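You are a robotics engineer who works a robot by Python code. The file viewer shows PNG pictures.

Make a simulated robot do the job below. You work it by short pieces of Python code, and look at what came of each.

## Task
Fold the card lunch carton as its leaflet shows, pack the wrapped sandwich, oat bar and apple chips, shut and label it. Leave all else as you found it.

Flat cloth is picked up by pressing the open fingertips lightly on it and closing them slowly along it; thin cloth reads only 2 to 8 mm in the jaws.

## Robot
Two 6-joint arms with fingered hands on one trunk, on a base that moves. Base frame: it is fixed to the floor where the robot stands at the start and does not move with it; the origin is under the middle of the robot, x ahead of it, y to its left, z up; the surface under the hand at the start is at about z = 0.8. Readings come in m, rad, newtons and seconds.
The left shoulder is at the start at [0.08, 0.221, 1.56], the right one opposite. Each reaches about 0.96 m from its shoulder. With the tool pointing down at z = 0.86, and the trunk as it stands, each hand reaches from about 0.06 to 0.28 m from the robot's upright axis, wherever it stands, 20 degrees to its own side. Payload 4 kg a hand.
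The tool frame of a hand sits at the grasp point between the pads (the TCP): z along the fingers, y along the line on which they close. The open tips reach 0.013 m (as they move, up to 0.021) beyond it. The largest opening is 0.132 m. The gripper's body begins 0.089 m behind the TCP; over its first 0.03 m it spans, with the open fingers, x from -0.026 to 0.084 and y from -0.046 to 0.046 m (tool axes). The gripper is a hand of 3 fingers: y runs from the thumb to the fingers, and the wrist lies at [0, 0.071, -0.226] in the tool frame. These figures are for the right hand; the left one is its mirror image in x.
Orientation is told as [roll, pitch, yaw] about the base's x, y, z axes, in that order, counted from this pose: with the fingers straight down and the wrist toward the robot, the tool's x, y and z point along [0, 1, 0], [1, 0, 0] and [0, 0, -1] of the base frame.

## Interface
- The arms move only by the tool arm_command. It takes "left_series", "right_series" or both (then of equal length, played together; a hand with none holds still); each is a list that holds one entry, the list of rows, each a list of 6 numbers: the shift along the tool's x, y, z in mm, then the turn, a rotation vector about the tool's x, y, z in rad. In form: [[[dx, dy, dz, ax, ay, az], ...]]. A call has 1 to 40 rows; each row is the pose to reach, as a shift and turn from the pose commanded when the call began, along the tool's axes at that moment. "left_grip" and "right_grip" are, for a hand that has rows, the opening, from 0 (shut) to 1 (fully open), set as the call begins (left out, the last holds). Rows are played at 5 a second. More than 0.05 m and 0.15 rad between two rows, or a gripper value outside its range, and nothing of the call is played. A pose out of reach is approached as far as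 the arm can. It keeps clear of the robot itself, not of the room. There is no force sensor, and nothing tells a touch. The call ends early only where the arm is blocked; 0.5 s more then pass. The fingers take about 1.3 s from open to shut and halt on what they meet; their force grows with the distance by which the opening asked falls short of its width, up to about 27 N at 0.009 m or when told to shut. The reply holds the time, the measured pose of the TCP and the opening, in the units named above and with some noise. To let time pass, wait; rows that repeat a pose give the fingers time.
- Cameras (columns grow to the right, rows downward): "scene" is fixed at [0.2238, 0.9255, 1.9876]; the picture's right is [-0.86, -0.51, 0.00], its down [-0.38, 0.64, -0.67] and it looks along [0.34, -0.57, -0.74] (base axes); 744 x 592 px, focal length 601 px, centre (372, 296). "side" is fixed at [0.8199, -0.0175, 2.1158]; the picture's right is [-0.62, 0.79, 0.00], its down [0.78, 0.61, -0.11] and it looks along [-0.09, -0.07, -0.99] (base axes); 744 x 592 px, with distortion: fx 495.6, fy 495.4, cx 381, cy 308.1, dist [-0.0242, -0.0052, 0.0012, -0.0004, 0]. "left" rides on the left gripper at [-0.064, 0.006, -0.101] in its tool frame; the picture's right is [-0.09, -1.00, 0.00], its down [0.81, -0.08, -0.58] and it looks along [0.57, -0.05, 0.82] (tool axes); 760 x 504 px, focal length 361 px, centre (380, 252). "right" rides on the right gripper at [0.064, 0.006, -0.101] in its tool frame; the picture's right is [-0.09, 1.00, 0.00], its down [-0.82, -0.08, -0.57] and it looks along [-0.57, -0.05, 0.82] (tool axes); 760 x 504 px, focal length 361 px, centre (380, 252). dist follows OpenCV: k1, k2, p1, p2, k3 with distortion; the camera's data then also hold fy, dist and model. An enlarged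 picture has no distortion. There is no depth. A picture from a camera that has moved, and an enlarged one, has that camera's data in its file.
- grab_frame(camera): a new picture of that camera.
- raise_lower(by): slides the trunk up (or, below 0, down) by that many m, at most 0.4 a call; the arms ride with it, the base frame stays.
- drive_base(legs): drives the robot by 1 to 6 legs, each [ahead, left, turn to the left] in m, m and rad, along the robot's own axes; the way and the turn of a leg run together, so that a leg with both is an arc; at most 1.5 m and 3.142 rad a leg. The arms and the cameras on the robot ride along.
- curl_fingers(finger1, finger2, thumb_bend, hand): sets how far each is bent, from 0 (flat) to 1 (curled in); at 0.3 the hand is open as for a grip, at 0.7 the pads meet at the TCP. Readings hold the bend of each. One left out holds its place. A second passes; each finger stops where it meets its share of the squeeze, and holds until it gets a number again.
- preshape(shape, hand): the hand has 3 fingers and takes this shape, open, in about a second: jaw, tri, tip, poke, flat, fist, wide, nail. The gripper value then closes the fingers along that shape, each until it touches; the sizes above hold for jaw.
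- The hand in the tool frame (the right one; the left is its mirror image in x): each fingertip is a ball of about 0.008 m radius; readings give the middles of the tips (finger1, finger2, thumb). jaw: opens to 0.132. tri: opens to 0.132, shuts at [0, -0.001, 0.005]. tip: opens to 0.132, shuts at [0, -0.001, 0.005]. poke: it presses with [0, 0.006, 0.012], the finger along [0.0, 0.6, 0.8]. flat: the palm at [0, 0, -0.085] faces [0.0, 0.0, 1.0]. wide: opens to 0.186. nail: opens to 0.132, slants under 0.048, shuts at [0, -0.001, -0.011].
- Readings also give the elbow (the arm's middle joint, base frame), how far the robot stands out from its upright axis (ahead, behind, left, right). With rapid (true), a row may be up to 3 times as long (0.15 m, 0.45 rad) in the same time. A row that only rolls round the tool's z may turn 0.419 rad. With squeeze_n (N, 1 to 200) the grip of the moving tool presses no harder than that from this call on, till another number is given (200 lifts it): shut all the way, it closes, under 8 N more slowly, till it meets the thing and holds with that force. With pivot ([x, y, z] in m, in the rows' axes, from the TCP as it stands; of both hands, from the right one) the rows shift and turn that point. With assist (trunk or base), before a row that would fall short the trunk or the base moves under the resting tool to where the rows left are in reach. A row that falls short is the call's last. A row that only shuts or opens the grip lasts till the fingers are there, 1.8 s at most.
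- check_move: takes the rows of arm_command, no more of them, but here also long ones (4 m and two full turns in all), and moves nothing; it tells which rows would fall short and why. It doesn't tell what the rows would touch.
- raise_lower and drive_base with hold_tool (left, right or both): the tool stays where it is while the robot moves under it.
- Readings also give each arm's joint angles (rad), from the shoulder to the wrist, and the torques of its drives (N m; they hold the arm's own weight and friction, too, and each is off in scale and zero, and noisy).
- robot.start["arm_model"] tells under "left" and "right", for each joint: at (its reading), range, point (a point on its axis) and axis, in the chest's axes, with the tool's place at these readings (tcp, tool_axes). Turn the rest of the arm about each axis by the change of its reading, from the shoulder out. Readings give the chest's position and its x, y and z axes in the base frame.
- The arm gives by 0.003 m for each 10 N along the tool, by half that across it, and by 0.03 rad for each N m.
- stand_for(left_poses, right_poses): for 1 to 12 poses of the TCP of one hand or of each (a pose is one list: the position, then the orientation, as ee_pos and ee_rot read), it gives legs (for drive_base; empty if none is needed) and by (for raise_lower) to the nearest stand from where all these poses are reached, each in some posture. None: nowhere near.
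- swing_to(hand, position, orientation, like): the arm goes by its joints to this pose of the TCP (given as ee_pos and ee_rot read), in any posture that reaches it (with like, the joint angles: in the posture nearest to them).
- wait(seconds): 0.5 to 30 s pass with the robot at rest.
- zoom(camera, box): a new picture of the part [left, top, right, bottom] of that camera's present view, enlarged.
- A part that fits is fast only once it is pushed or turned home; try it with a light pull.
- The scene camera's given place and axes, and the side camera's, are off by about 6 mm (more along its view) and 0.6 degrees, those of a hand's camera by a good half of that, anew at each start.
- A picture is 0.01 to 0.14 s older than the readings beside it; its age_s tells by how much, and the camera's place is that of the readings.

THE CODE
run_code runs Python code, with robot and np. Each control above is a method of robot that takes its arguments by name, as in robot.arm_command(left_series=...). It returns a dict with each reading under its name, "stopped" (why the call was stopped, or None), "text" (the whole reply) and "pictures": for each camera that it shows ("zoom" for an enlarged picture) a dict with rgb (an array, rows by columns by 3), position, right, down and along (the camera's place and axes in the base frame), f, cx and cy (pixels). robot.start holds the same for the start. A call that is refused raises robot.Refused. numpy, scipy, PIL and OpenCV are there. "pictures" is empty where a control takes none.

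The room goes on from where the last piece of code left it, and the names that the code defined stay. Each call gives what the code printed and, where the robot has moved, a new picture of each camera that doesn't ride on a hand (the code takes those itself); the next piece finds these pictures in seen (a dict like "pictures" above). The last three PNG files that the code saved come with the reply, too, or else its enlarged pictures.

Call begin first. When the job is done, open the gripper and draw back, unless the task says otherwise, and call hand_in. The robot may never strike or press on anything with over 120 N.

Request:
begin()

```text
The code runs in /workdir/runs/start0.
t: 0.0
left_ee_pos: [0.4423, 0.5945, 0.9069]
left_ee_rot: [-0.002, 0.002, 0.001]
left_grip_width: 0.132
left_shape: jaw
left_bend: [0.3, 0.3, 0.3]
left_fingertips: [[-0.0123, 0.0744, 0.0044], [0.0121, 0.0746, 0.0049], [-0.0005, -0.074, 0.0034]]
left_joint angles: [0.714, 0.656, 0.0, 0.574, -0.443, -1.773, -0.681]
left_joint torques: [-0.34, 17.67, 1.18, 5.25, -0.03, -0.33, 0.11]
left_elbow: [0.277, 0.3905, 1.2834]
right_ee_pos: [0.5621, -0.227, 0.9087]
right_ee_rot: [-0.001, 0.002, 0.0]
right_grip_width: 0.1317
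right_shape: jaw
right_bend: [0.3, 0.3, 0.3]
right_fingertips: [[0.0121, 0.0745, 0.0055], [-0.0122, 0.0733, 0.0048], [0.0002, -0.0749, 0.0045]]
right_joint angles: [0.014, 0.552, 0.0, 0.761, -0.009, -2.009, -0.014]
right_joint torques: [0.01, 18.83, 0.59, 5.68, -0.03, -0.6, -0.04]
right_elbow: [0.3067, -0.2233, 1.2604]
trunk travel left (down, up): [-0.812, 0.028]
robot x, y, heading: [-0.0, 0.0032, -0.001]
stands out: [0.688, 0.29, 0.649, 0.292]
chest position: [0.0047, 0.0002, 1.5594]
chest axes: [[1.0, 0.0, -0.003], [0.0, 1.0, -0.001], [0.003, 0.001, 1.0]]
at 0 s; pictures: scene, side
```

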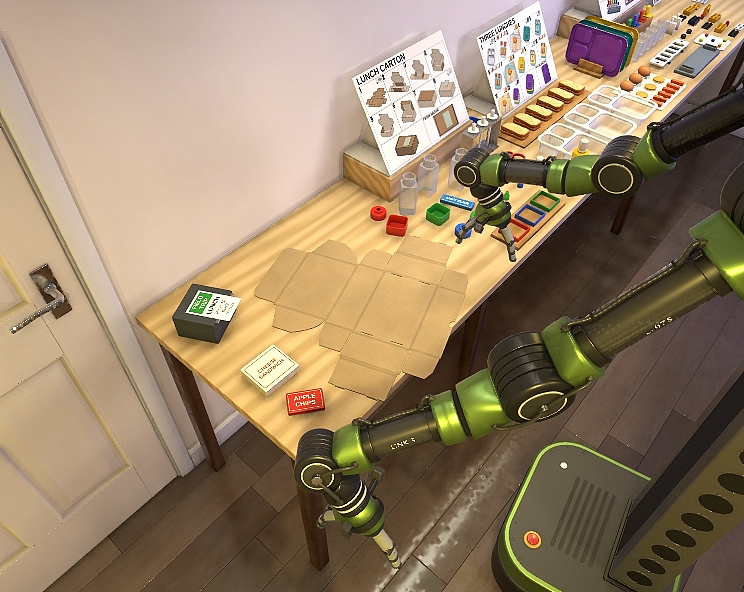

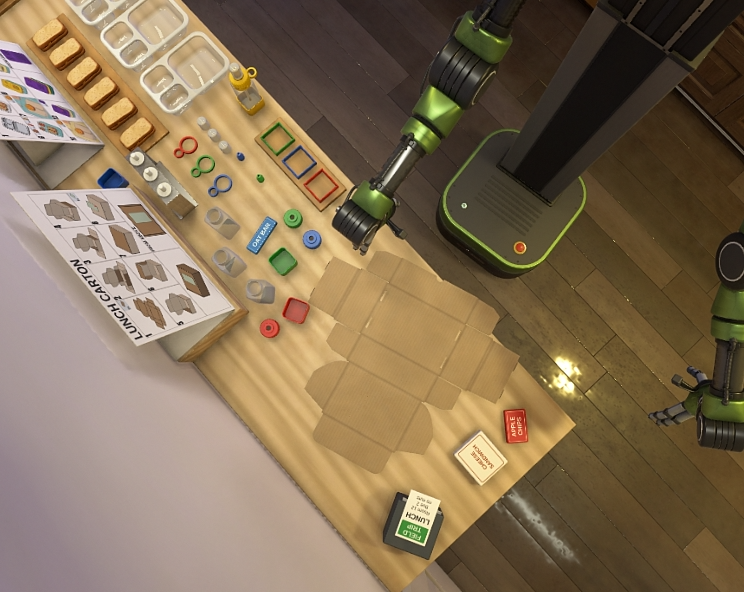

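```python
import os, json
from PIL import Image
print(os.getcwd())
print(robot.start.keys())
print(json.dumps(robot.start['arm_model'], default=str)[:3000])
def save(p,name): Image.fromarray(np.asarray(p['rgb']).astype('uint8')).save(name)
r=robot.zoom(camera='scene',box=[345,25,480,180]); save(r['pictures']['zoom'],'a.png'); print(r['text'])
r=robot.zoom(camera='side',box=[5,180,245,360]); save(r['pictures']['zoom'],'b.png')
r=robot.zoom(camera='side',box=[285,235,535,485]); save(r['pictures']['zoom'],'c.png')
```

```text
/workdir/runs/start0
dict_keys(['stopped', 'text', 't', 'left_ee_pos', 'left_ee_rot', 'left_grip_width', 'left_shape', 'left_bend', 'left_fingertips', 'left_joint angles', 'left_joint torques', 'left_elbow', 'right_ee_pos', 'right_ee_rot', 'right_grip_width', 'right_shape', 'right_bend', 'right_fingertips', 'right_joint angles', 'right_joint torques', 'right_elbow', 'trunk travel left (down, up)', 'robot x, y, heading', 'stands out', 'chest position', 'chest axes', 'pictures', 'arm_model'])
{"left": {"at": [0.71349, 0.65677, 0.0, 0.57439, -0.44262, -1.77378, -0.68138], "range": [[-1.8675, 1.8675], [-1.15192, 2.16421], [0.0, 0.0], [0.03491, 2.56563], [-2.86234, 2.86234], [-2.00713, 2.00713], [-3.00197, 3.00197]], "point": [[0.075, 0.2191, 0.1042], [0.0753, 0.2192, 0.0006], [0.1275, 0.2643, -0.0883], [0.272, 0.389, -0.2725], [0.3407, 0.4484, -0.3444], [0.5067, 0.5919, -0.4213], [0.462, 0.592, -0.4751]], "axis": [[-0.003, -0.001, 1.0], [0.6544, -0.7561, 0.0012], [0.0, 0.0, 0.0], [0.6544, -0.7561, 0.0012], [-0.7139, -0.6174, 0.3304], [0.4847, -0.7762, -0.4032], [0.6389, -0.0006, 0.7693]], "slides": [false, false, false, false, false, false, false], "tcp": [0.4371, 0.5921, -0.6472], "tool_axes": [[-0.0001, 1.0, 0.0009], [1.0, 0.0001, 0.005], [0.005, 0.0009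, -1.0]]}, "right": {"at": [0.01309, 0.551, 0.0, 0.76096, -0.00925, -2.00818, -0.01396], "range": [[-1.8675, 1.8675], [-1.15192, 2.16421], [0.0, 0.0], [0.03491, 2.56563], [-2.86234, 2.86234], [-2.00713, 2.00713], [-3.00197, 3.00197]], "point": [[0.075, -0.2225, 0.1038], [0.0753, -0.2224, 0.0001], [0.1345, -0.2231, -0.0955], [0.3049, -0.2251, -0.2988], [0.4011, -0.2263, -0.3632], [0.6261, -0.2292, -0.4221], [0.5814, -0.2292, -0.4759]], "axis": [[0.003, 0.001, -1.0], [-0.0132, -0.9999, -0.0011], [0.0, 0.0, 0.0], [-0.0132, -0.9999, -0.0011], [0.9674, -0.0125, -0.2531], [-0.0108, -0.9999, 0.0079], [-0.6391, 0.0008, -0.7692]], "slides": [false, false, false, false, false, false, false], "tcp": [0.5565, -0.229, -0.648], "tool_axes": [[0.0, 1.0, 0.0011], [1.0, 0.0, 0.0049], [0.0049, 0.0011, -1.0]]}}
3.82 times; it has an f, cx and cy of its own
at 0 s; pictures: a.png, b.png, c.png
```

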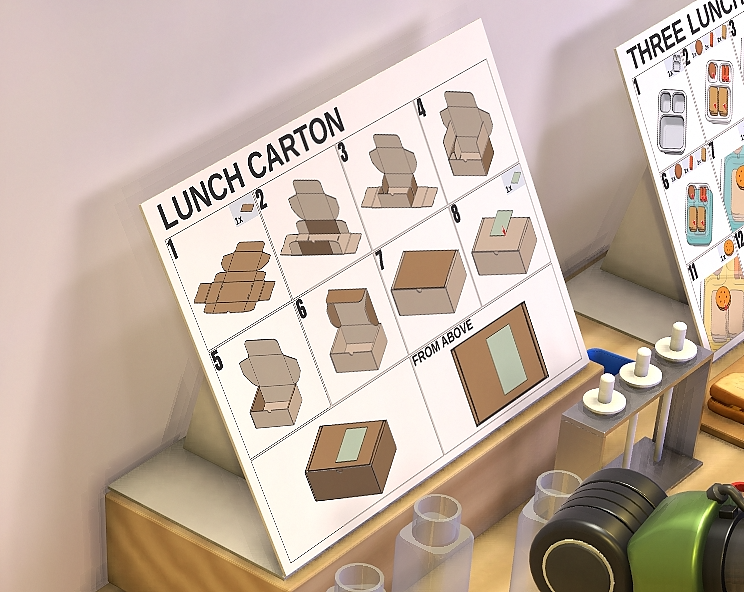

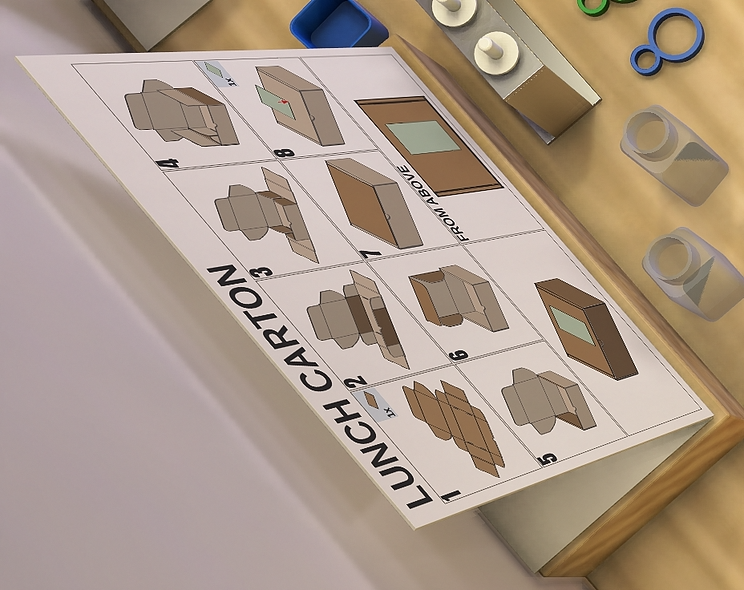

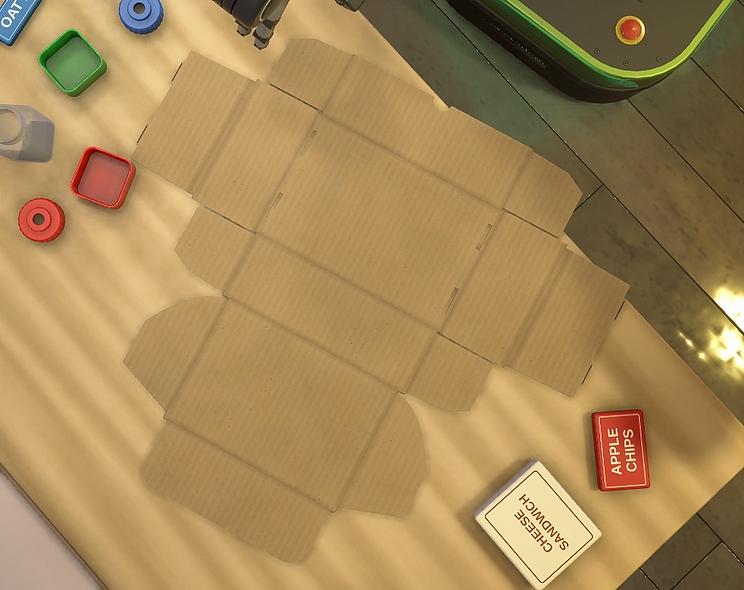

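```python
r=robot.zoom(camera='scene',box=[355,50,425,112]); save(r['pictures']['zoom'],'a.png'); print(r['text'])
r=robot.zoom(camera='scene',box=[400,35,470,97]); save(r['pictures']['zoom'],'b.png')
r=robot.zoom(camera='scene',box=[370,85,460,165]); save(r['pictures']['zoom'],'c.png')
```

```text
9.55 times; it has an f, cx and cy of its own
at 0 s; pictures: a.png, b.png, c.png
```

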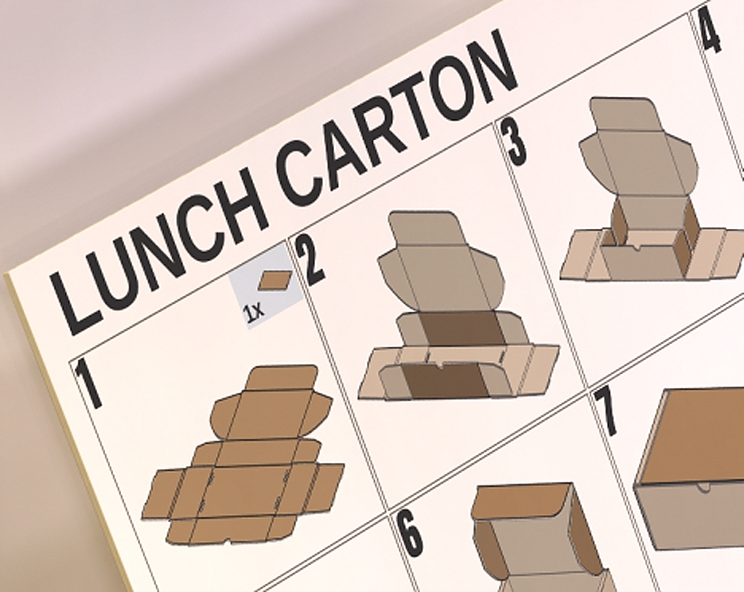

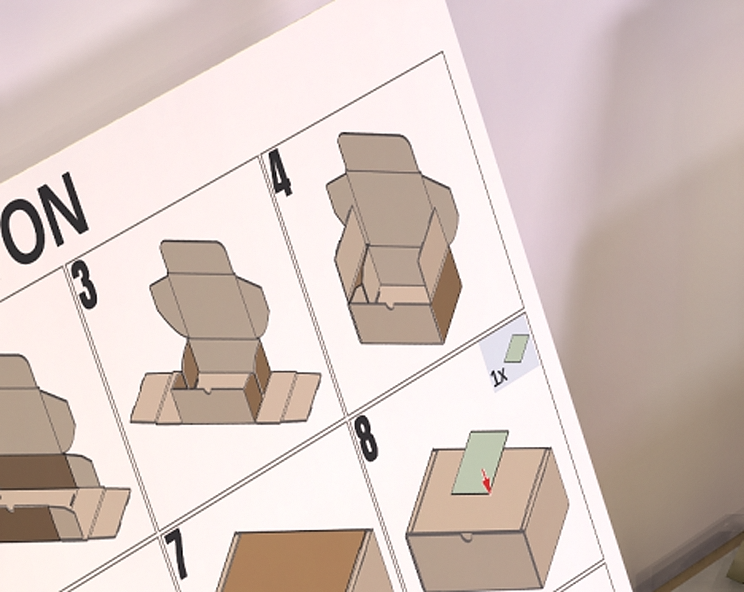

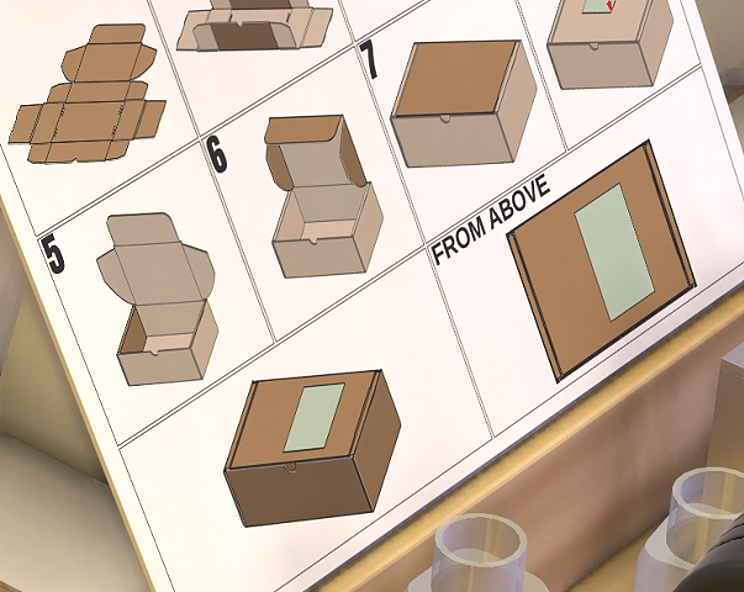

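```python
import cv2, time
from scipy.spatial.transform import Rotation as Rot
for k,p in robot.start['pictures'].items():
    print(k,{a:(b if a!='rgb' else np.asarray(b).shape) for a,b in p.items()})
def camM(p):
    return np.array(p['position'],float), np.array([p['right'],p['down'],p['along']],float)
def proj(p,X):
    X=np.atleast_2d(np.array(X,float)); c,R=camM(p)
    Y=(X-c)@R.T
    x=Y[:,0]/Y[:,2]; y=Y[:,1]/Y[:,2]
    if p.get('dist') is not None:
        k1,k2,p1,p2,k3=p['dist']; r2=x*x+y*y; s=1+k1*r2+k2*r2**2+k3*r2**3
        x,y=x*s+2*p1*x*y+p2*(r2+2*x*x), y*s+p1*(r2+2*y*y)+2*p2*x*y
    return np.stack([p['f']*x+p['cx'],p.get('fy',p['f'])*y+p['cy']],1)
def ray(p,u,v):
    c,R=camM(p)
    x=(u-p['cx'])/p['f']; y=(v-p['cy'])/p.get('fy',p['f'])
    if p.get('dist') is not None:
        K=np.eye(3); x,y=cv2.undistortPoints(np.array([[[x,y]]],float),K,np.array(p['dist'],float))[0,0]
    d=np.linalg.solve(R,np.array([x,y,1.0])); return c,d/np.linalg.norm(d)
def onz(p,u,v,z):
    c,d=ray(p,u,v); return c+d*(z-c[2])/d[2]
def tri(obs):
    A=np.zeros((3,3));b=np.zeros(3)
    for p,u,v in obs:
        c,d=ray(p,u,v); M=np.eye(3)-np.outer(d,d); A+=M; b+=M@c
    X=np.linalg.solve(A,b)
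    return X,[float(np.linalg.norm(np.cross(X-ray(p,u,v)[0],ray(p,u,v)[1]))) for p,u,v in obs]
def ortho(p,x0,x1,y0,y1,z,res=0.001,grid=0.05):
    # picture: up = +x, left = +y
    xs=np.arange(x1,x0,-res); ys=np.arange(y1,y0,-res)
    Yg,Xg=np.meshgrid(ys,xs)
    uv=proj(p,np.stack([Xg.ravel(),Yg.ravel(),np.full(Xg.size,z)],1)).astype('float32')
    im=cv2.remap(np.asarray(p['rgb']).astype('uint8'),uv[:,0].reshape(Xg.shape),uv[:,1].reshape(Xg.shape),cv2.INTER_CUBIC)
    im=np.ascontiguousarray(im)
    if grid:
        for x in np.arange(np.ceil(x0/grid)*grid,x1,grid):
            r=int(round((x1-x)/res)); cv2.line(im,(0,r),(12,r),(0,0,255),1); cv2.putText(im,'%.2f'%x,(14,r+4),0,0.4,(0,0,255),1)
            for y in np.arange(np.ceil(y0/grid)*grid,y1,grid):
                c=int(round((y1-y)/res)); cv2.drawMarker(im,(c,r),(0,0,255),cv2.MARKER_CROSS,5,1)
        for y in np.arange(np.ceil(y0/grid)*grid,y1,grid):
            c=int(round((y1-y)/res)); cv2.putText(im,'%.2f'%y,(c-15,12),0,0.4,(0,0,255),1)
    return im
def sv(im,name): Image.fromarray(im).save(name)
zs=robot.zoom(camera='side',box=[230,190,590,570])['pictures']['zoom']
zc=robot.zoom(camera='scene',box=[130,150,540,470])['pictures']['zoom']
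sv(ortho(zs,0.4,1.15,-0.42,0.58,0.8),'a.png'); sv(ortho(zc,0.4,1.15,-0.42,0.58,0.8),'b.png')
```

```text
scene {'position': array([0.2238, 0.9255, 1.9876]), 'right': array([-0.8588, -0.5122,  0.    ]), 'down': array([-0.3806,  0.6382, -0.6692]), 'along': array([ 0.3428, -0.5748, -0.7431]), 'f': 600.6, 'cx': 372.0, 'cy': 296.0, 'age_s': 0.084, 'rgb': (592, 744, 3)}
right {'position': array([ 0.5677, -0.1626,  1.0097]), 'right': array([ 0.9958, -0.0919, -0.002 ]), 'down': array([-0.0741, -0.8146,  0.5753]), 'along': array([-0.0546, -0.5726, -0.8179]), 'f': 360.7, 'cx': 380.0, 'cy': 252.0, 'age_s': 0.016, 'rgb': (504, 760, 3)}
left {'position': array([0.4498, 0.5285, 1.0097]), 'right': array([-0.9957, -0.0927,  0.0019]), 'down': array([-0.0749,  0.8161,  0.5732]), 'along': array([-0.0547,  0.5705, -0.8195]), 'f': 360.7, 'cx': 380.0, 'cy': 252.0, 'age_s': 0.029, 'rgb': (504, 760, 3)}
side {'position': array([ 0.8199, -0.0175,  2.1158]), 'right': array([-0.6172,  0.7868,  0.    ]), 'down': array([ 0.782 ,  0.6134, -0.1107]), 'along': array([-0.0871, -0.0683, -0.9939]), 'f': 495.6, 'cx': 381.0, 'cy': 308.1, 'fy': 495.4, 'dist': array([-0.0242, -0.0052,  0.0012, -0.0004,  0.    ]), 'model': 'radial', 'age_s': 0.058, 'rgb': (592, 744, 3)}
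at 0 s; pictures: a.png, b.png
```

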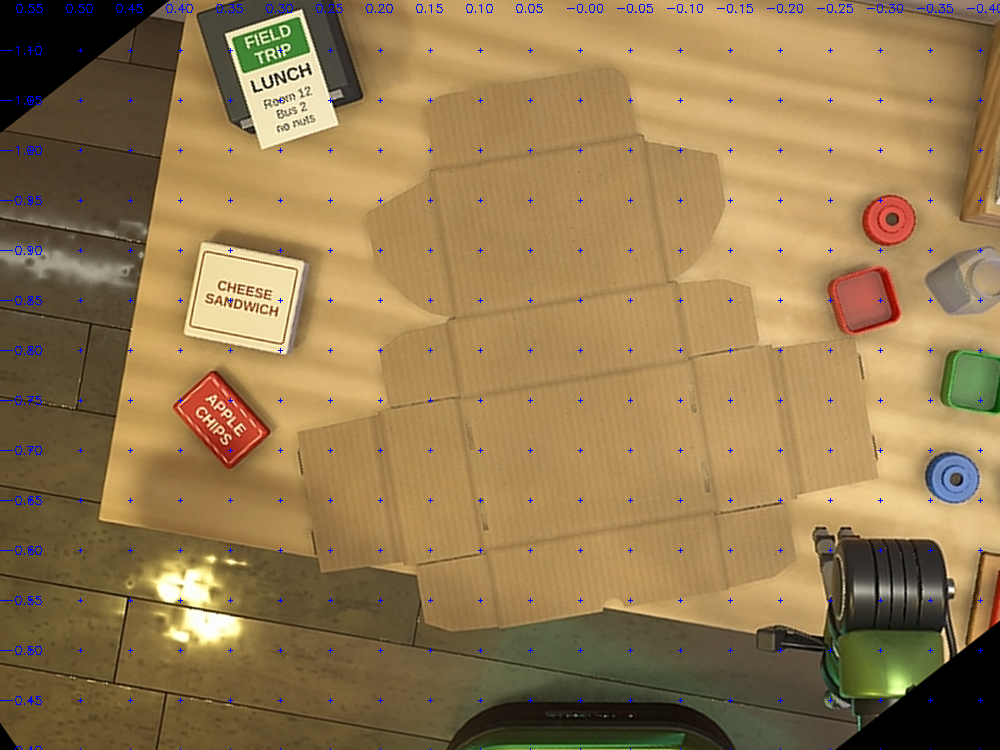

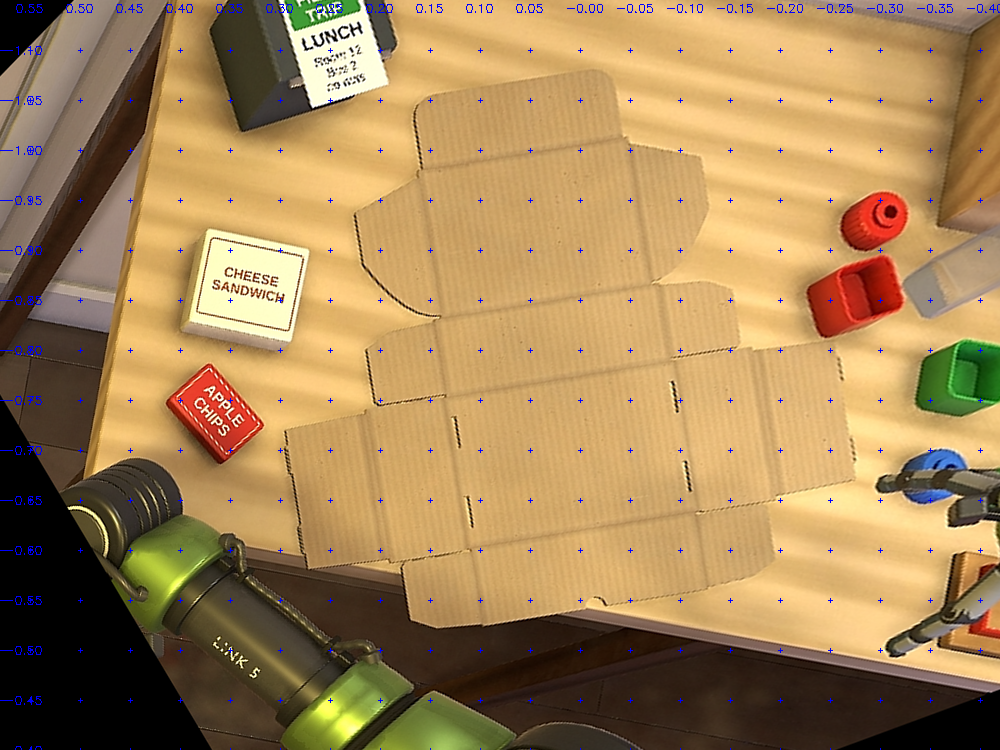

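```python
R0=np.array([[0,1,0],[1,0,0],[0,0,-1]],float).T
def rpy2R(r): return Rot.from_euler('xyz',r).as_matrix()@R0
def R2rpy(R): return Rot.from_matrix(R@R0.T).as_euler('xyz')
AM=robot.start['arm_model']
def rv(a,t): return Rot.from_rotvec(np.array(a,float)/np.linalg.norm(a)*t).as_matrix()
def _rod(a,t):
    K=np.array([[0,-a[2],a[1]],[a[2],0,-a[0]],[-a[1],a[0],0]]); return np.eye(3)+np.sin(t)*K+(1-np.cos(t))*K@K
JI=[0,1,3,4,5,6]
MOD={}
for h in AM:
    m=AM[h]; ax=np.array(m['axis'],float)
    for i in JI: ax[i]/=np.linalg.norm(ax[i])
    T=np.array(m['tool_axes'],float).T; U,_,V=np.linalg.svd(T)
    MOD[h]=dict(at=np.array(m['at']),rng=np.array(m['range']),pt=np.array(m['point']),ax=ax,tcp=np.array(m['tcp']),T=U@V)
def fk(h,q,full=False):
    m=MOD[h]; R=np.eye(3); t=np.zeros(3); P=[];A=[]
    for i in JI:
        P.append(R@m['pt'][i]+t); A.append(R@m['ax'][i])
        Ri=_rod(m['ax'][i],q[i]-m['at'][i]); ti=m['pt'][i]-Ri@m['pt'][i]
        t=R@ti+t; R=R@Ri
    p=R@m['tcp']+t; RR=R@m['T']
    return (p,RR,np.array(P),np.array(A)) if full else (p,RR)
S=dict(robot.start)
def chest(s=None):
    s=s or S
    C=np.array(s['chest axes'],float).T; U,_,V=np.linalg.svd(C)
    return np.array(s['chest position'],float),U@V
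def ik(h,p,R,q0=None,ch=None,it=60):
    c,C=ch or chest(); p=C.T@(np.array(p)-c); R=C.T@R
    q=np.array(q0 if q0 is not None else S[h+'_joint angles'],float); rng=MOD[h]['rng']
    for k in range(it):
        pp,RR,P,A=fk(h,q,True)
        e=np.r_[p-pp,0.3*Rot.from_matrix(R@RR.T).as_rotvec()]
        if np.linalg.norm(e)<1e-4: break
        J=np.r_[np.cross(A,pp-P).T,0.3*A.T]
        dq=J.T@np.linalg.solve(J@J.T+1e-4*np.eye(6),e)
        dq*=min(1,0.4/np.abs(dq).max())
        q[JI]+=dq; q=np.clip(q,rng[:,0],rng[:,1])
    marg=np.minimum(q-rng[:,0],rng[:,1]-q)[JI].min()
    return q,float(np.linalg.norm(e)),float(marg)
for h in AM:
    c,C=chest(); p,R=fk(h,S[h+'_joint angles']); print(h,c+C@p,R2rpy(C@R))
a=robot.grab_frame(camera='left')['pictures']['left']; b=robot.grab_frame(camera='right')['pictures']['right']
save(a,'a.png'); save(b,'b.png')
r=robot.zoom(camera='scene',box=[430,130,550,280]); save(r['pictures']['zoom'],'c.png')
```

```text
left [0.43926066 0.59162376 0.90977672] [ 3.24136288e-05 -1.49419832e-03  4.60672458e-04]
right [ 0.55972596 -0.22982886  0.9105097 ] [ 0.00036247 -0.00212315 -0.00095029]
at 0 s; pictures: a.png, b.png, c.png
```

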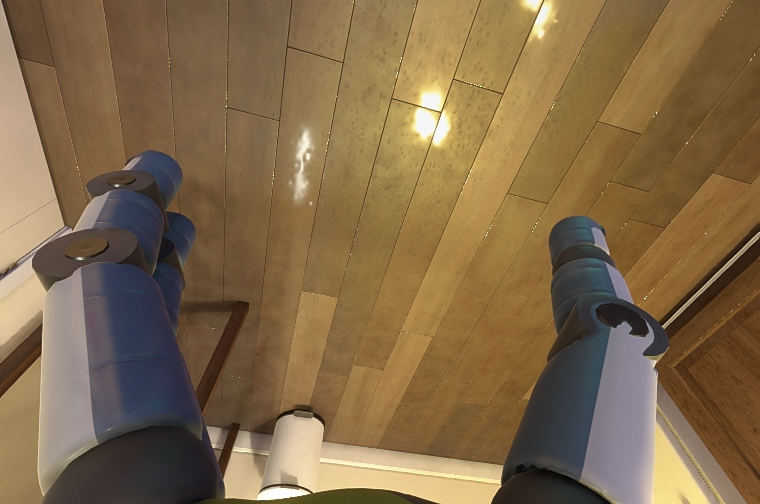

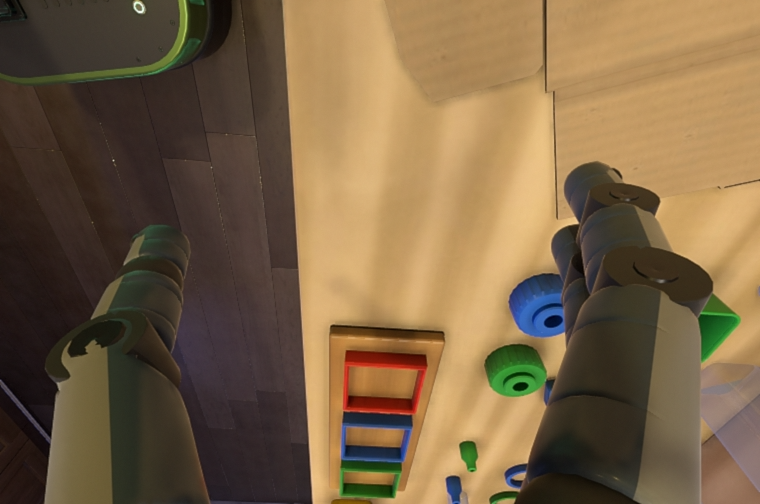

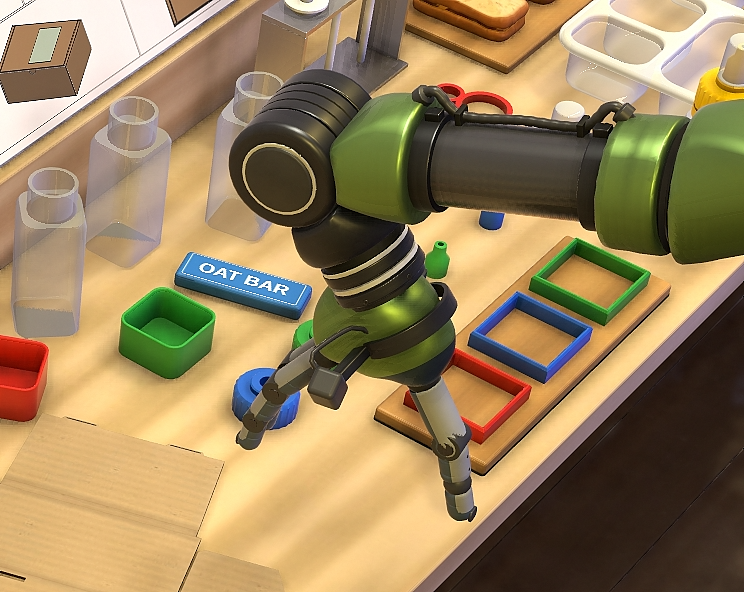

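```python
CMD={}
def upd(r):
    for k,v in r.items():
        if k!='pictures': S[k]=v
    return r
def meas(h): return np.array(S[h+'_ee_pos'],float), rpy2R(S[h+'_ee_rot'])
def sync(hs=('left','right'),n=3):
    if isinstance(hs,str): hs=(hs,)
    acc={h:[] for h in hs}
    for i in range(n):
        upd(robot.wait(seconds=0.5))
        for h in hs: acc[h].append(meas(h))
    for h in hs:
        CMD[h]=(np.mean([a[0] for a in acc[h]],0),Rot.from_matrix(np.array([a[1] for a in acc[h]])).mean().as_matrix())
def interp(a,b,t):
    return a[0]+(b[0]-a[0])*t, Rot.from_rotvec(Rot.from_matrix(b[1]@a[1].T).as_rotvec()*t).as_matrix()@a[1]
def nsteps(a,b,step,ang):
    return max(1,int(np.ceil(np.linalg.norm(b[0]-a[0])/step-1e-6)),int(np.ceil(Rot.from_matrix(b[1]@a[1].T).magnitude()/ang-1e-6)))
def rel(base,pose):
    return [float(x) for x in np.r_[1000*base[1].T@(pose[0]-base[0]),Rot.from_matrix(base[1].T@pose[1]).as_rotvec()]]
def st(hs=('left','right')):
    for h in hs:
        p,R=meas(h); e=(p-CMD[h][0])*1000; ea=Rot.from_matrix(R@CMD[h][1].T).as_rotvec()
        print(h,'p',np.round(p,4),'rpy',np.round(np.degrees(R2rpy(R)),1),'err mm',np.round(e,1),'deg',np.round(np.degrees(ea),1),'w',S[h+'_grip_width'],S[h+'_shape'],'q',np.round(np.array(S[h+'_joint angles'])[JI],2))
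def go(left=None,right=None,step=0.025,ang=0.1,lg=None,rg=None,sq=None,quiet=False,hold=0):
    W={}
    for h,w in (('left',left),('right',right)):
        if w is None: continue
        if isinstance(w,tuple): w=[w]
        W[h]=[(np.array(a[0],float),np.array(a[1],float)) for a in w]
    n=max(len(w) for w in W.values())
    for h in W: W[h]=W[h]+[W[h][-1]]*(n-len(W[h]))
    rows={h:[] for h in W}; cur={h:CMD[h] for h in W}
    for i in range(n):
        k=max(nsteps(cur[h],W[h][i],step,ang) for h in W)
        for h in W:
            rows[h]+=[interp(cur[h],W[h][i],(j+1)/k) for j in range(k)]; cur[h]=W[h][i]
    for h in W: rows[h]+=[rows[h][-1]]*hold
    N=len(next(iter(rows.values())))
    for s in range(0,N,40):
        kw={h+'_series':[[rel(CMD[h],x) for x in rows[h][s:s+40]]] for h in W}
        if s==0:
            if lg is not None: kw['left_grip']=lg
            if rg is not None: kw['right_grip']=rg
            if sq is not None: kw['squeeze_n']=sq
        r=upd(robot.arm_command(**kw))
        for h in W: CMD[h]=rows[h][s:s+40][-1]
        if r['stopped']:
            print('STOPPED',r['stopped']); st(list(W))
            for h in W: CMD[h]=meas(h)
            raise RuntimeError('stopped: '+str(r['stopped']))
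    if not quiet: st(list(W))
    return r
def D(*a): return np.radians(np.array(a,float))
def RP(r,p,y): return rpy2R(D(r,p,y))
def shape(h,s): 
    r=upd(robot.preshape(shape=s,hand=h)); print(h,s,S[h+'_fingertips'],S[h+'_bend'],S[h+'_grip_width']); return r
def zoomat(cam,X,half=0.15):
    p=robot.start['pictures'][cam] if cam in('scene','side') else robot.grab_frame(camera=cam)['pictures'][cam]
    u,v=proj(p,X)[0]; d=(np.array(X)-p['position'])@p['along']; w=half*p['f']/d
    H,Wd=np.asarray(p['rgb']).shape[:2]; hh=w*H/Wd
    u=np.clip(u,w,Wd-w); v=np.clip(v,hh,H-hh)
    return robot.zoom(camera=cam,box=[int(max(0,u-w)),int(max(0,v-hh)),int(min(Wd,u+w)),int(min(H,v+hh))])['pictures']['zoom']
def grab(cam): return robot.grab_frame(camera=cam)['pictures'][cam]
def rgb(p): return np.ascontiguousarray(np.asarray(p['rgb']).astype('uint8'))
sync(); st()
r=go(left=(np.array([0.45,0.45,1.05]),RP(0,-60,-30)))
print(r['text'])
```

```text
left p [0.442  0.5948 0.9072] rpy [-0.1  0.1  0.1] err mm [ 0.  0. -0.] deg [ 0. -0.  0.] w 0.132 jaw q [ 0.71  0.66  0.57 -0.44 -1.78 -0.68]
right p [ 0.5618 -0.2271  0.9088] rpy [-0.1  0.1  0. ] err mm [0.1 0.  0. ] deg [0. 0. 0.] w 0.1317 jaw q [ 0.01  0.55  0.76 -0.01 -2.01 -0.01]
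left p [0.4475 0.4463 1.0531] rpy [  0.1 -59.8 -30.1] err mm [-2.5 -3.7  3.1] deg [ 0.2  0.2 -0. ] w 0.132 jaw q [ 0.93  0.    1.81  0.35 -1.75 -1.38]
t: 5.1
left_ee_pos: [0.4475, 0.4463, 1.0531]
left_ee_rot: [0.002, -1.043, -0.526]
left_grip_width: 0.132
left_shape: jaw
left_bend: [0.3, 0.3, 0.3]
left_fingertips: [[-0.0123, 0.0744, 0.0044], [0.0121, 0.0746, 0.0049], [-0.0005, -0.074, 0.0034]]
left_joint angles: [0.932, 0.002, 0.0, 1.806, 0.351, -1.754, -1.384]
left_joint torques: [-0.07, 6.36, 0.67, 7.44, 0.69, 0.09, 0.01]
left_elbow: [0.1032, 0.2534, 1.1871]
right_ee_pos: [0.5611, -0.2285, 0.9088]
right_ee_rot: [-0.001, 0.002, 0.0]
right_grip_width: 0.1317
right_shape: jaw
right_bend: [0.3, 0.3, 0.3]
right_fingertips: [[0.0121, 0.0745, 0.0055], [-0.0122, 0.0733, 0.0048], [0.0002, -0.0749, 0.0045]]
right_joint angles: [0.012, 0.553, 0.0, 0.756, -0.01, -2.007, -0.014]
right_joint torques: [-0.24, 18.87, 0.72, 5.79, -0.09, -0.59, -0.05]
right_elbow: [0.31, -0.2254, 1.2592]
left joints allow a turn about the tool's z of: [1.396, -0.349]
trunk travel left (down, up): [-0.812, 0.028]
robot x, y, heading: [-0.0, 0.0032, -0.001]
stands out: [0.688, 0.29, 0.587, 0.293]
chest position: [0.0031, 0.0002, 1.5598]
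chest axes: [[1.0, 0.0, -0.0023], [0.0, 1.0, -0.0005], [0.0023, 0.0005, 1.0]]
at 5 s; pictures: scene, side
```

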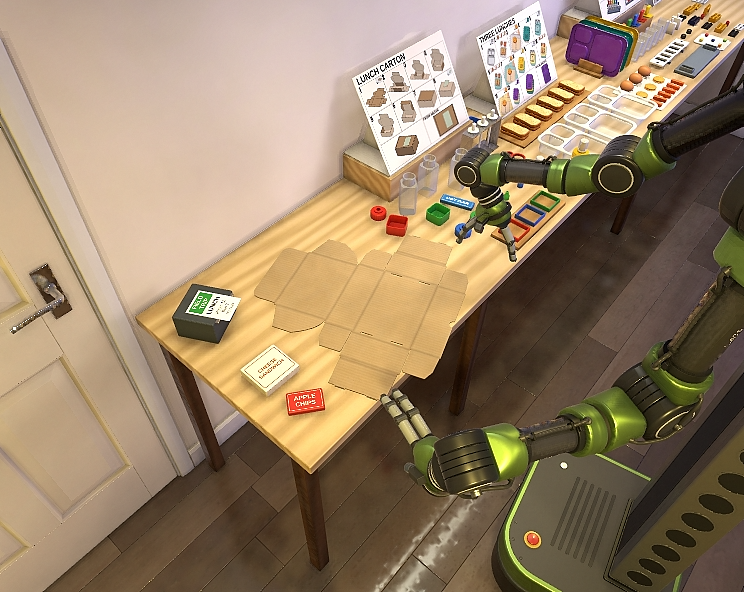

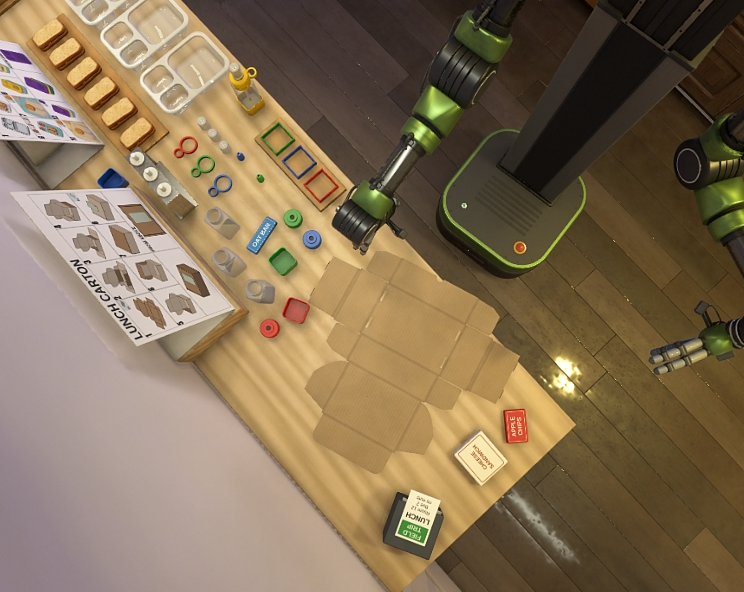

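```python
def Rzy(z,y):
    z=np.array(z,float); z/=np.linalg.norm(z); y=np.array(y,float); y=y-z*(y@z); y/=np.linalg.norm(y)
    return np.stack([np.cross(y,z),y,z],1)
def pathcheck(h,W,q0=None,start=None,ch=None,verbose=True):
    if isinstance(W,tuple): W=[W]
    cur=start or CMD[h]; q=np.array(q0 if q0 is not None else S[h+'_joint angles']); worst=0; mm=9; dq=0
    for w in W:
        k=nsteps(cur,w,0.03,0.12)
        for j in range(k):
            p,R=interp(cur,w,(j+1)/k); q1,e,m=ik(h,p,R,q,ch); worst=max(worst,e); mm=min(mm,m); dq=max(dq,np.abs(q1-q).max()); q=q1
        cur=w
    if verbose: print(h,'path err %.4f margin %.2f dq %.2f'%(worst,mm,dq),np.round(q[JI],2))
    return worst,mm,q
for y in ([0,1,0],[0,-1,0]):
    pathcheck('left',(np.array([0.7,0.2,1.25]),Rzy([1,0,0],y)))
```

```text
left path err 0.0000 margin 0.16 dq 0.13 [ 0.13  0.06  1.8   1.31 -0.86  0.39]
left path err 0.0000 margin 0.35 dq 0.16 [-0.22  0.08  1.78 -1.36 -0.95 -0.36]
at 5 s; pictures: none, as the robot has not moved
```

```python
go(left=(np.array([0.7,0.2,1.25]),Rzy([1,0,0],[0,-1,0])))
def handview(h,cam='side',res=0.0006):
    p,R=meas(h); z=zoomat(cam,p-0.09*R[:,2],0.22)
    zs_=np.arange(0.04,-0.30,-res); ys=np.arange(-0.12,0.13,res)
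    Y,Z=np.meshgrid(ys,zs_); X=p+Y.reshape(-1,1)*R[:,1]+Z.reshape(-1,1)*R[:,2]
    uv=proj(z,X).astype('float32')
    im=np.ascontiguousarray(cv2.remap(rgb(z),uv[:,0].reshape(Y.shape),uv[:,1].reshape(Y.shape),cv2.INTER_CUBIC))
    for zz in np.arange(0.04,-0.3,-0.02):
        for yy in np.arange(-0.12,0.13,0.02):
            cv2.circle(im,(int((yy+0.12)/res),int((0.04-zz)/res)),3 if abs(zz)+abs(yy)<1e-6 else 1,(255,0,0),-1)
    return im
ims=[]
for s in ['jaw','poke','flat','fist','nail','tip']:
    shape('left',s); im=handview('left'); cv2.putText(im,s,(5,20),0,0.7,(255,255,255),2); ims.append(im)
sv(np.hstack(ims[:3]),'a.png'); sv(np.hstack(ims[3:]),'b.png')
```

```text
left p [0.6988 0.1965 1.2527] rpy [ 90.2   0.1 -89.8] err mm [-1.2 -3.5  2.7] deg [ 0.1 -0.2  0.2] w 0.132 jaw q [-0.24  0.07  1.81 -1.37 -0.98 -0.36]
left jaw [[-0.0123, 0.0744, 0.0044], [0.0121, 0.0746, 0.0049], [-0.0005, -0.074, 0.0034]] [0.3, 0.3, 0.3] 0.132
left poke [[-0.0116, 0.013, -0.0212], [0.0119, 0.013, -0.0215], [0.0004, 0.027, -0.0121]] [0.75, 0.75, 0.71] 0.0001
left flat [[-0.0121, 0.0119, 0.0136], [0.012, 0.0119, 0.0143], [-0.0002, 0.0194, 0.0026]] [0.64, 0.64, 0.0] 0.1259
left fist [[-0.0124, -0.0365, -0.0746], [0.0117, -0.0373, -0.0748], [-0.0004, 0.0043, 0.005]] [1.0, 1.0, 0.7] 0.0
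left nail [[-0.012, -0.0431, -0.0272], [0.012, -0.0433, -0.0275], [-0.0006, -0.0274, 0.0136]] [0.96, 0.96, 0.31] 0.0578
left tip [[-0.0116, -0.0415, -0.0244], [0.012, -0.0405, -0.0239], [0.0006, -0.0247, 0.0129]] [0.94, 0.94, 0.7] 0.0
at 16 s; pictures: scene, side, a.png, b.png
```

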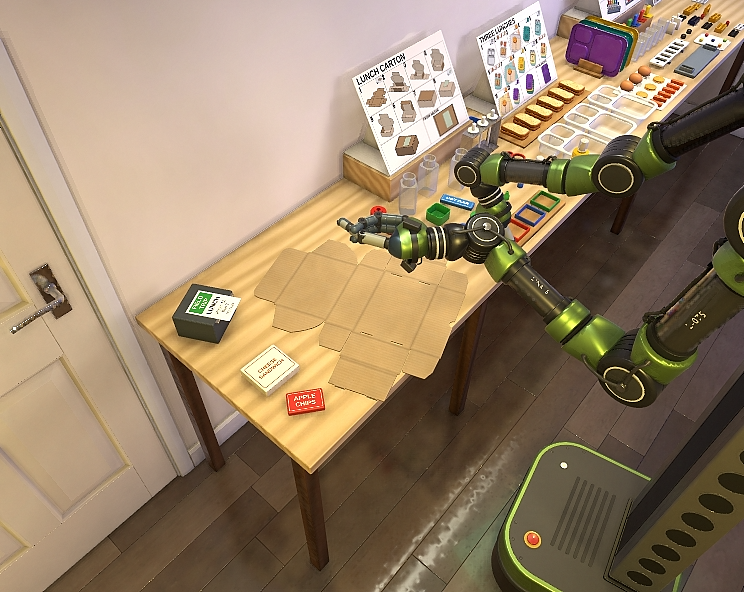

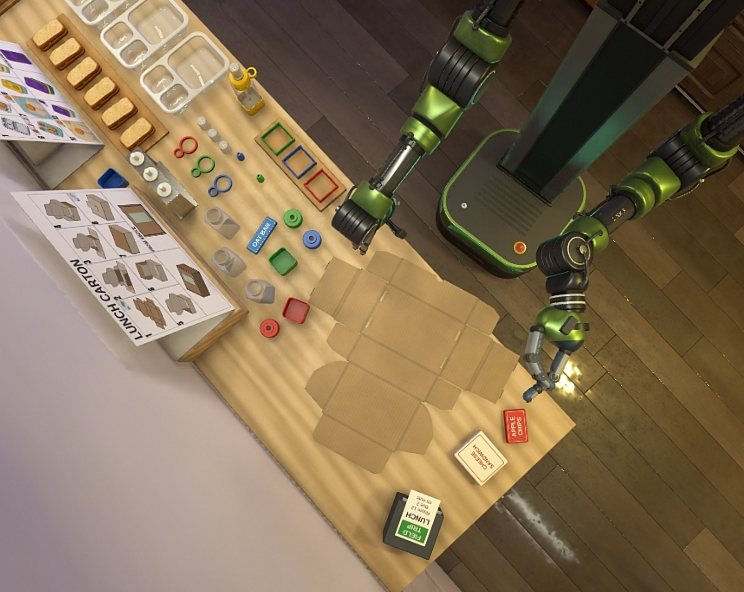

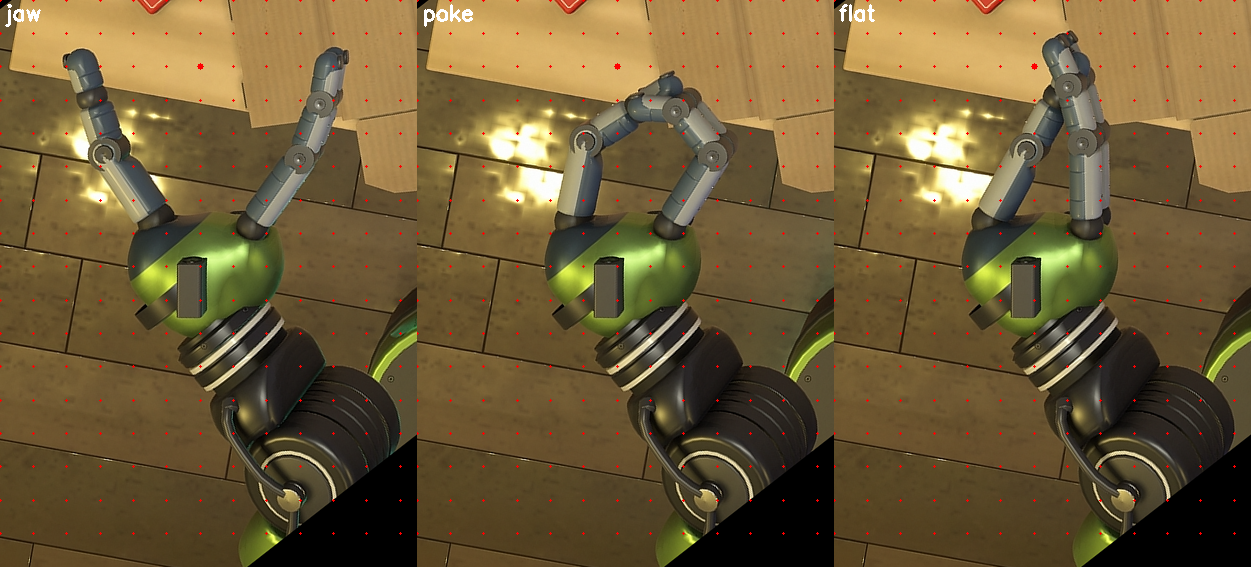

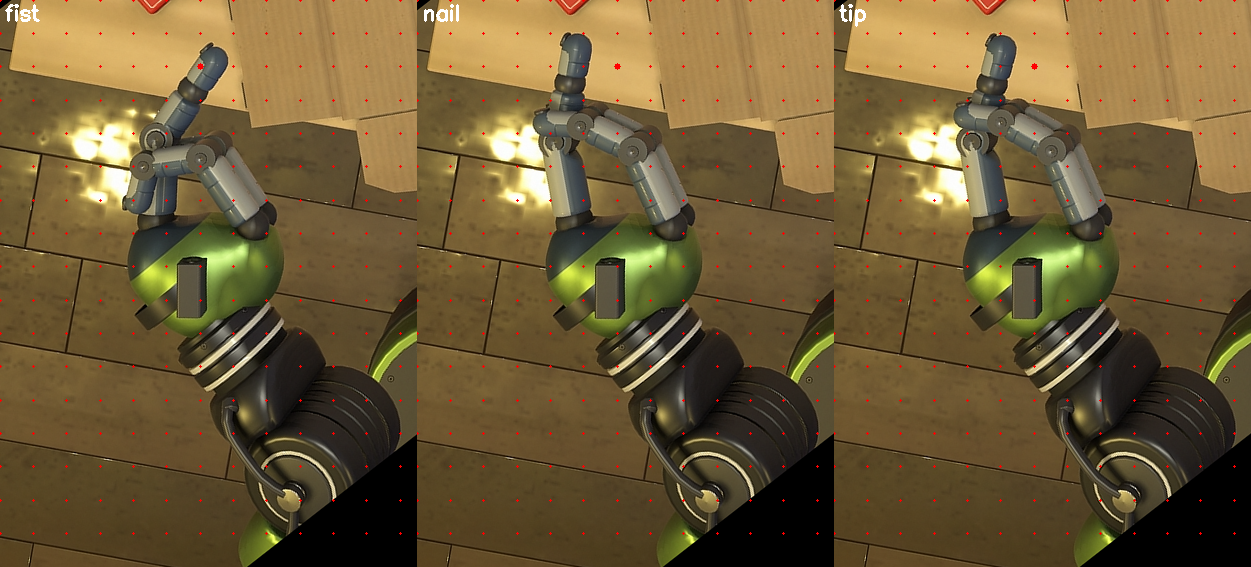

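```python
def curl(h,f=None,t=None,f1=None,f2=None):
    kw=dict(hand=h)
    if f is not None: f1=f2=f
    if f1 is not None: kw['finger1']=f1
    if f2 is not None: kw['finger2']=f2
    if t is not None: kw['thumb_bend']=t
    r=upd(robot.curl_fingers(**kw)); print(h,'curl',S[h+'_fingertips'],S[h+'_bend'],S[h+'_grip_width'],r['stopped']); return r
ims=[]
curl('left',t=0.0); ims.append(handview('left'))
curl('left',f=0.3); ims.append(handview('left'))
shape('left','jaw'); ims.append(handview('left'))
sv(np.hstack(ims),'a.png')
```

```text
left curl [[-0.0124, 0.0655, 0.0081], [0.0121, 0.067, 0.0079], [-0.0003, -0.0957, -0.0073]] [0.34, 0.34, 0.09] 0.1489 None
left curl [[-0.0123, 0.0736, 0.0048], [0.0124, 0.0741, 0.0053], [0.0, -0.104, -0.0159]] [0.3, 0.3, 0.14] 0.1648 None
left jaw [[-0.0123, 0.0736, 0.0048], [0.0124, 0.0741, 0.0053], [0.0, -0.0749, 0.0042]] [0.3, 0.3, 0.31] 0.1315
at 21 s; pictures: scene, side, a.png
```

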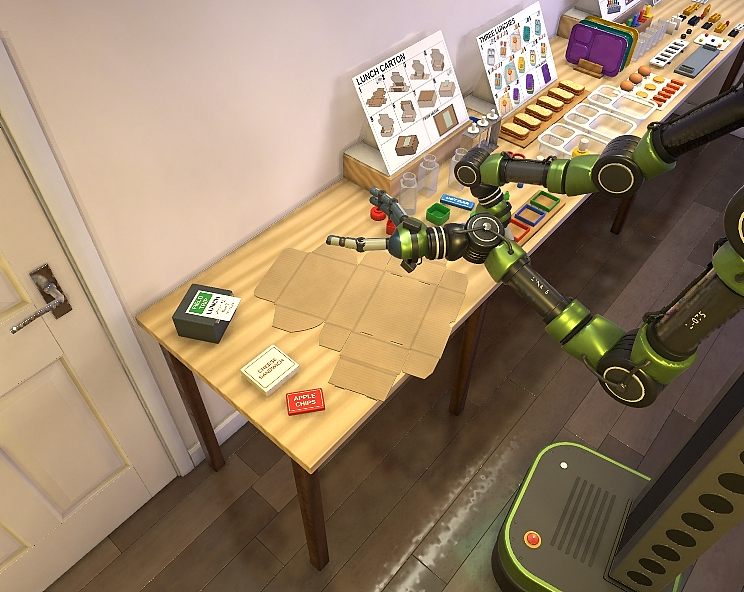

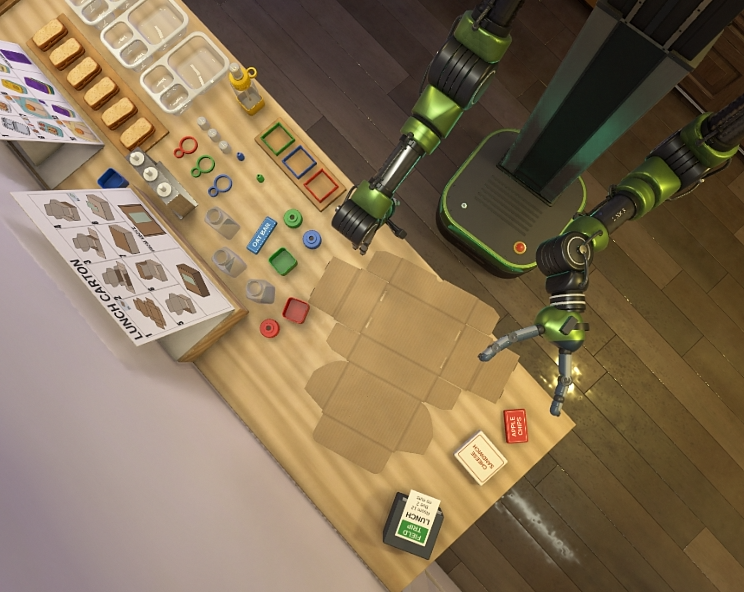

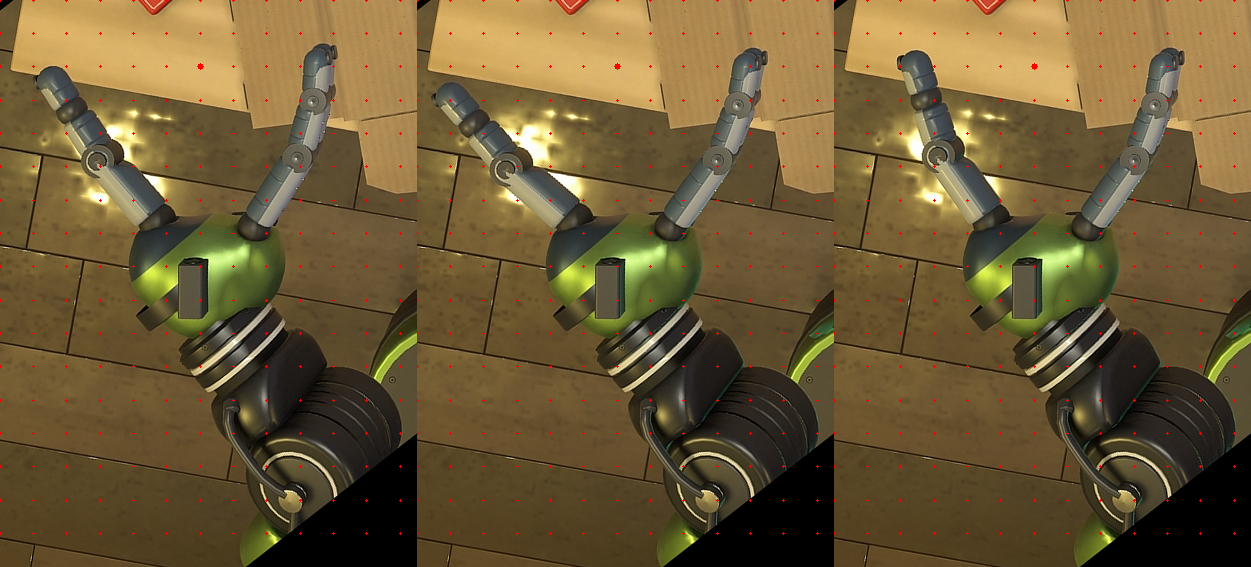

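```python
def grip(h,g,sq=None,n=1):
    kw={h+'_series':[[[0,0,0,0,0,0]]*n],h+'_grip':g}
    if sq is not None: kw['squeeze_n']=sq
    r=upd(robot.arm_command(**kw)); print(h,'grip',g,S[h+'_fingertips'],S[h+'_bend'],S[h+'_grip_width'],r['stopped']); return r
def lab(im,s): cv2.putText(im,s,(5,20),0,0.7,(255,255,255),2); return im
ims=[]
grip('left',0.4); ims.append(lab(handview('left',res=0.0004)[:400],'jaw .4'))
grip('left',0.0); ims.append(lab(handview('left',res=0.0004)[:400],'jaw 0'))
grip('left',1.0); shape('left','nail')
grip('left',0.35); ims.append(lab(handview('left',res=0.0004)[:400],'nail .35'))
grip('left',0.2); ims.append(lab(handview('left',res=0.0004)[:400],'nail .2'))
grip('left',0.0); ims.append(lab(handview('left',res=0.0004)[:400],'nail 0'))
grip('left',1.0); shape('left','wide'); ims.append(lab(handview('left',res=0.0004)[:400],'wide'))
sv(np.vstack([np.hstack(ims[:2]),np.hstack(ims[2:4]),np.hstack(ims[4:])]),'a.png')
shape('left','jaw')
```

```text
left grip 0.4 [[-0.0121, 0.0354, 0.0044], [0.0124, 0.0348, 0.0048], [-0.0003, -0.0366, 0.0041]] [0.54, 0.54, 0.54] 0.0529 None
left grip 0.0 [[-0.0125, 0.0024, 0.0031], [0.0118, 0.002, 0.0043], [0.0003, -0.0009, 0.0006]] [0.73, 0.73, 0.72] 0.0 None
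left grip 1.0 [[-0.0119, 0.0736, 0.0049], [0.0117, 0.0723, 0.0065], [-0.0003, -0.0739, 0.004]] [0.31, 0.31, 0.3] 0.1313 None
left nail [[-0.012, 0.0733, 0.005], [0.0118, 0.074, 0.005], [0.0002, -0.0746, 0.0041]] [0.3, 0.3, 0.3] 0.1313
left grip 0.35 [[-0.0115, 0.03, -0.011], [0.0114, 0.0311, -0.0098], [0.0, -0.0307, -0.0111]] [0.6, 0.6, 0.48] 0.0439 None
left grip 0.2 [[-0.013, 0.0207, -0.0117], [0.0119, 0.0203, -0.0115], [-0.0001, -0.02, -0.0127]] [0.68, 0.68, 0.48] 0.0263 None
left grip 0.0 [[-0.0128, 0.0028, -0.0131], [0.0123, 0.0035, -0.0131], [0.001, -0.0022, -0.0159]] [0.77, 0.77, 0.63] 0.0 None
left grip 1.0 [[-0.0121, 0.0738, 0.0048], [0.0122, 0.0738, 0.0055], [0.0006, -0.0748, 0.0041]] [0.3, 0.3, 0.3] 0.1308 None
left wide [[-0.0118, 0.1006, -0.0115], [0.0125, 0.0996, -0.0114], [0.0002, -0.102, -0.0139]] [0.03, 0.04, 0.21] 0.1841
left jaw [[-0.0111, 0.0755, 0.0057], [0.012, 0.0749, 0.005], [0.0003, -0.0763, 0.0047]] [0.29, 0.29, 0.3] 0.1319
at 36 s; pictures: scene, side, a.png
```

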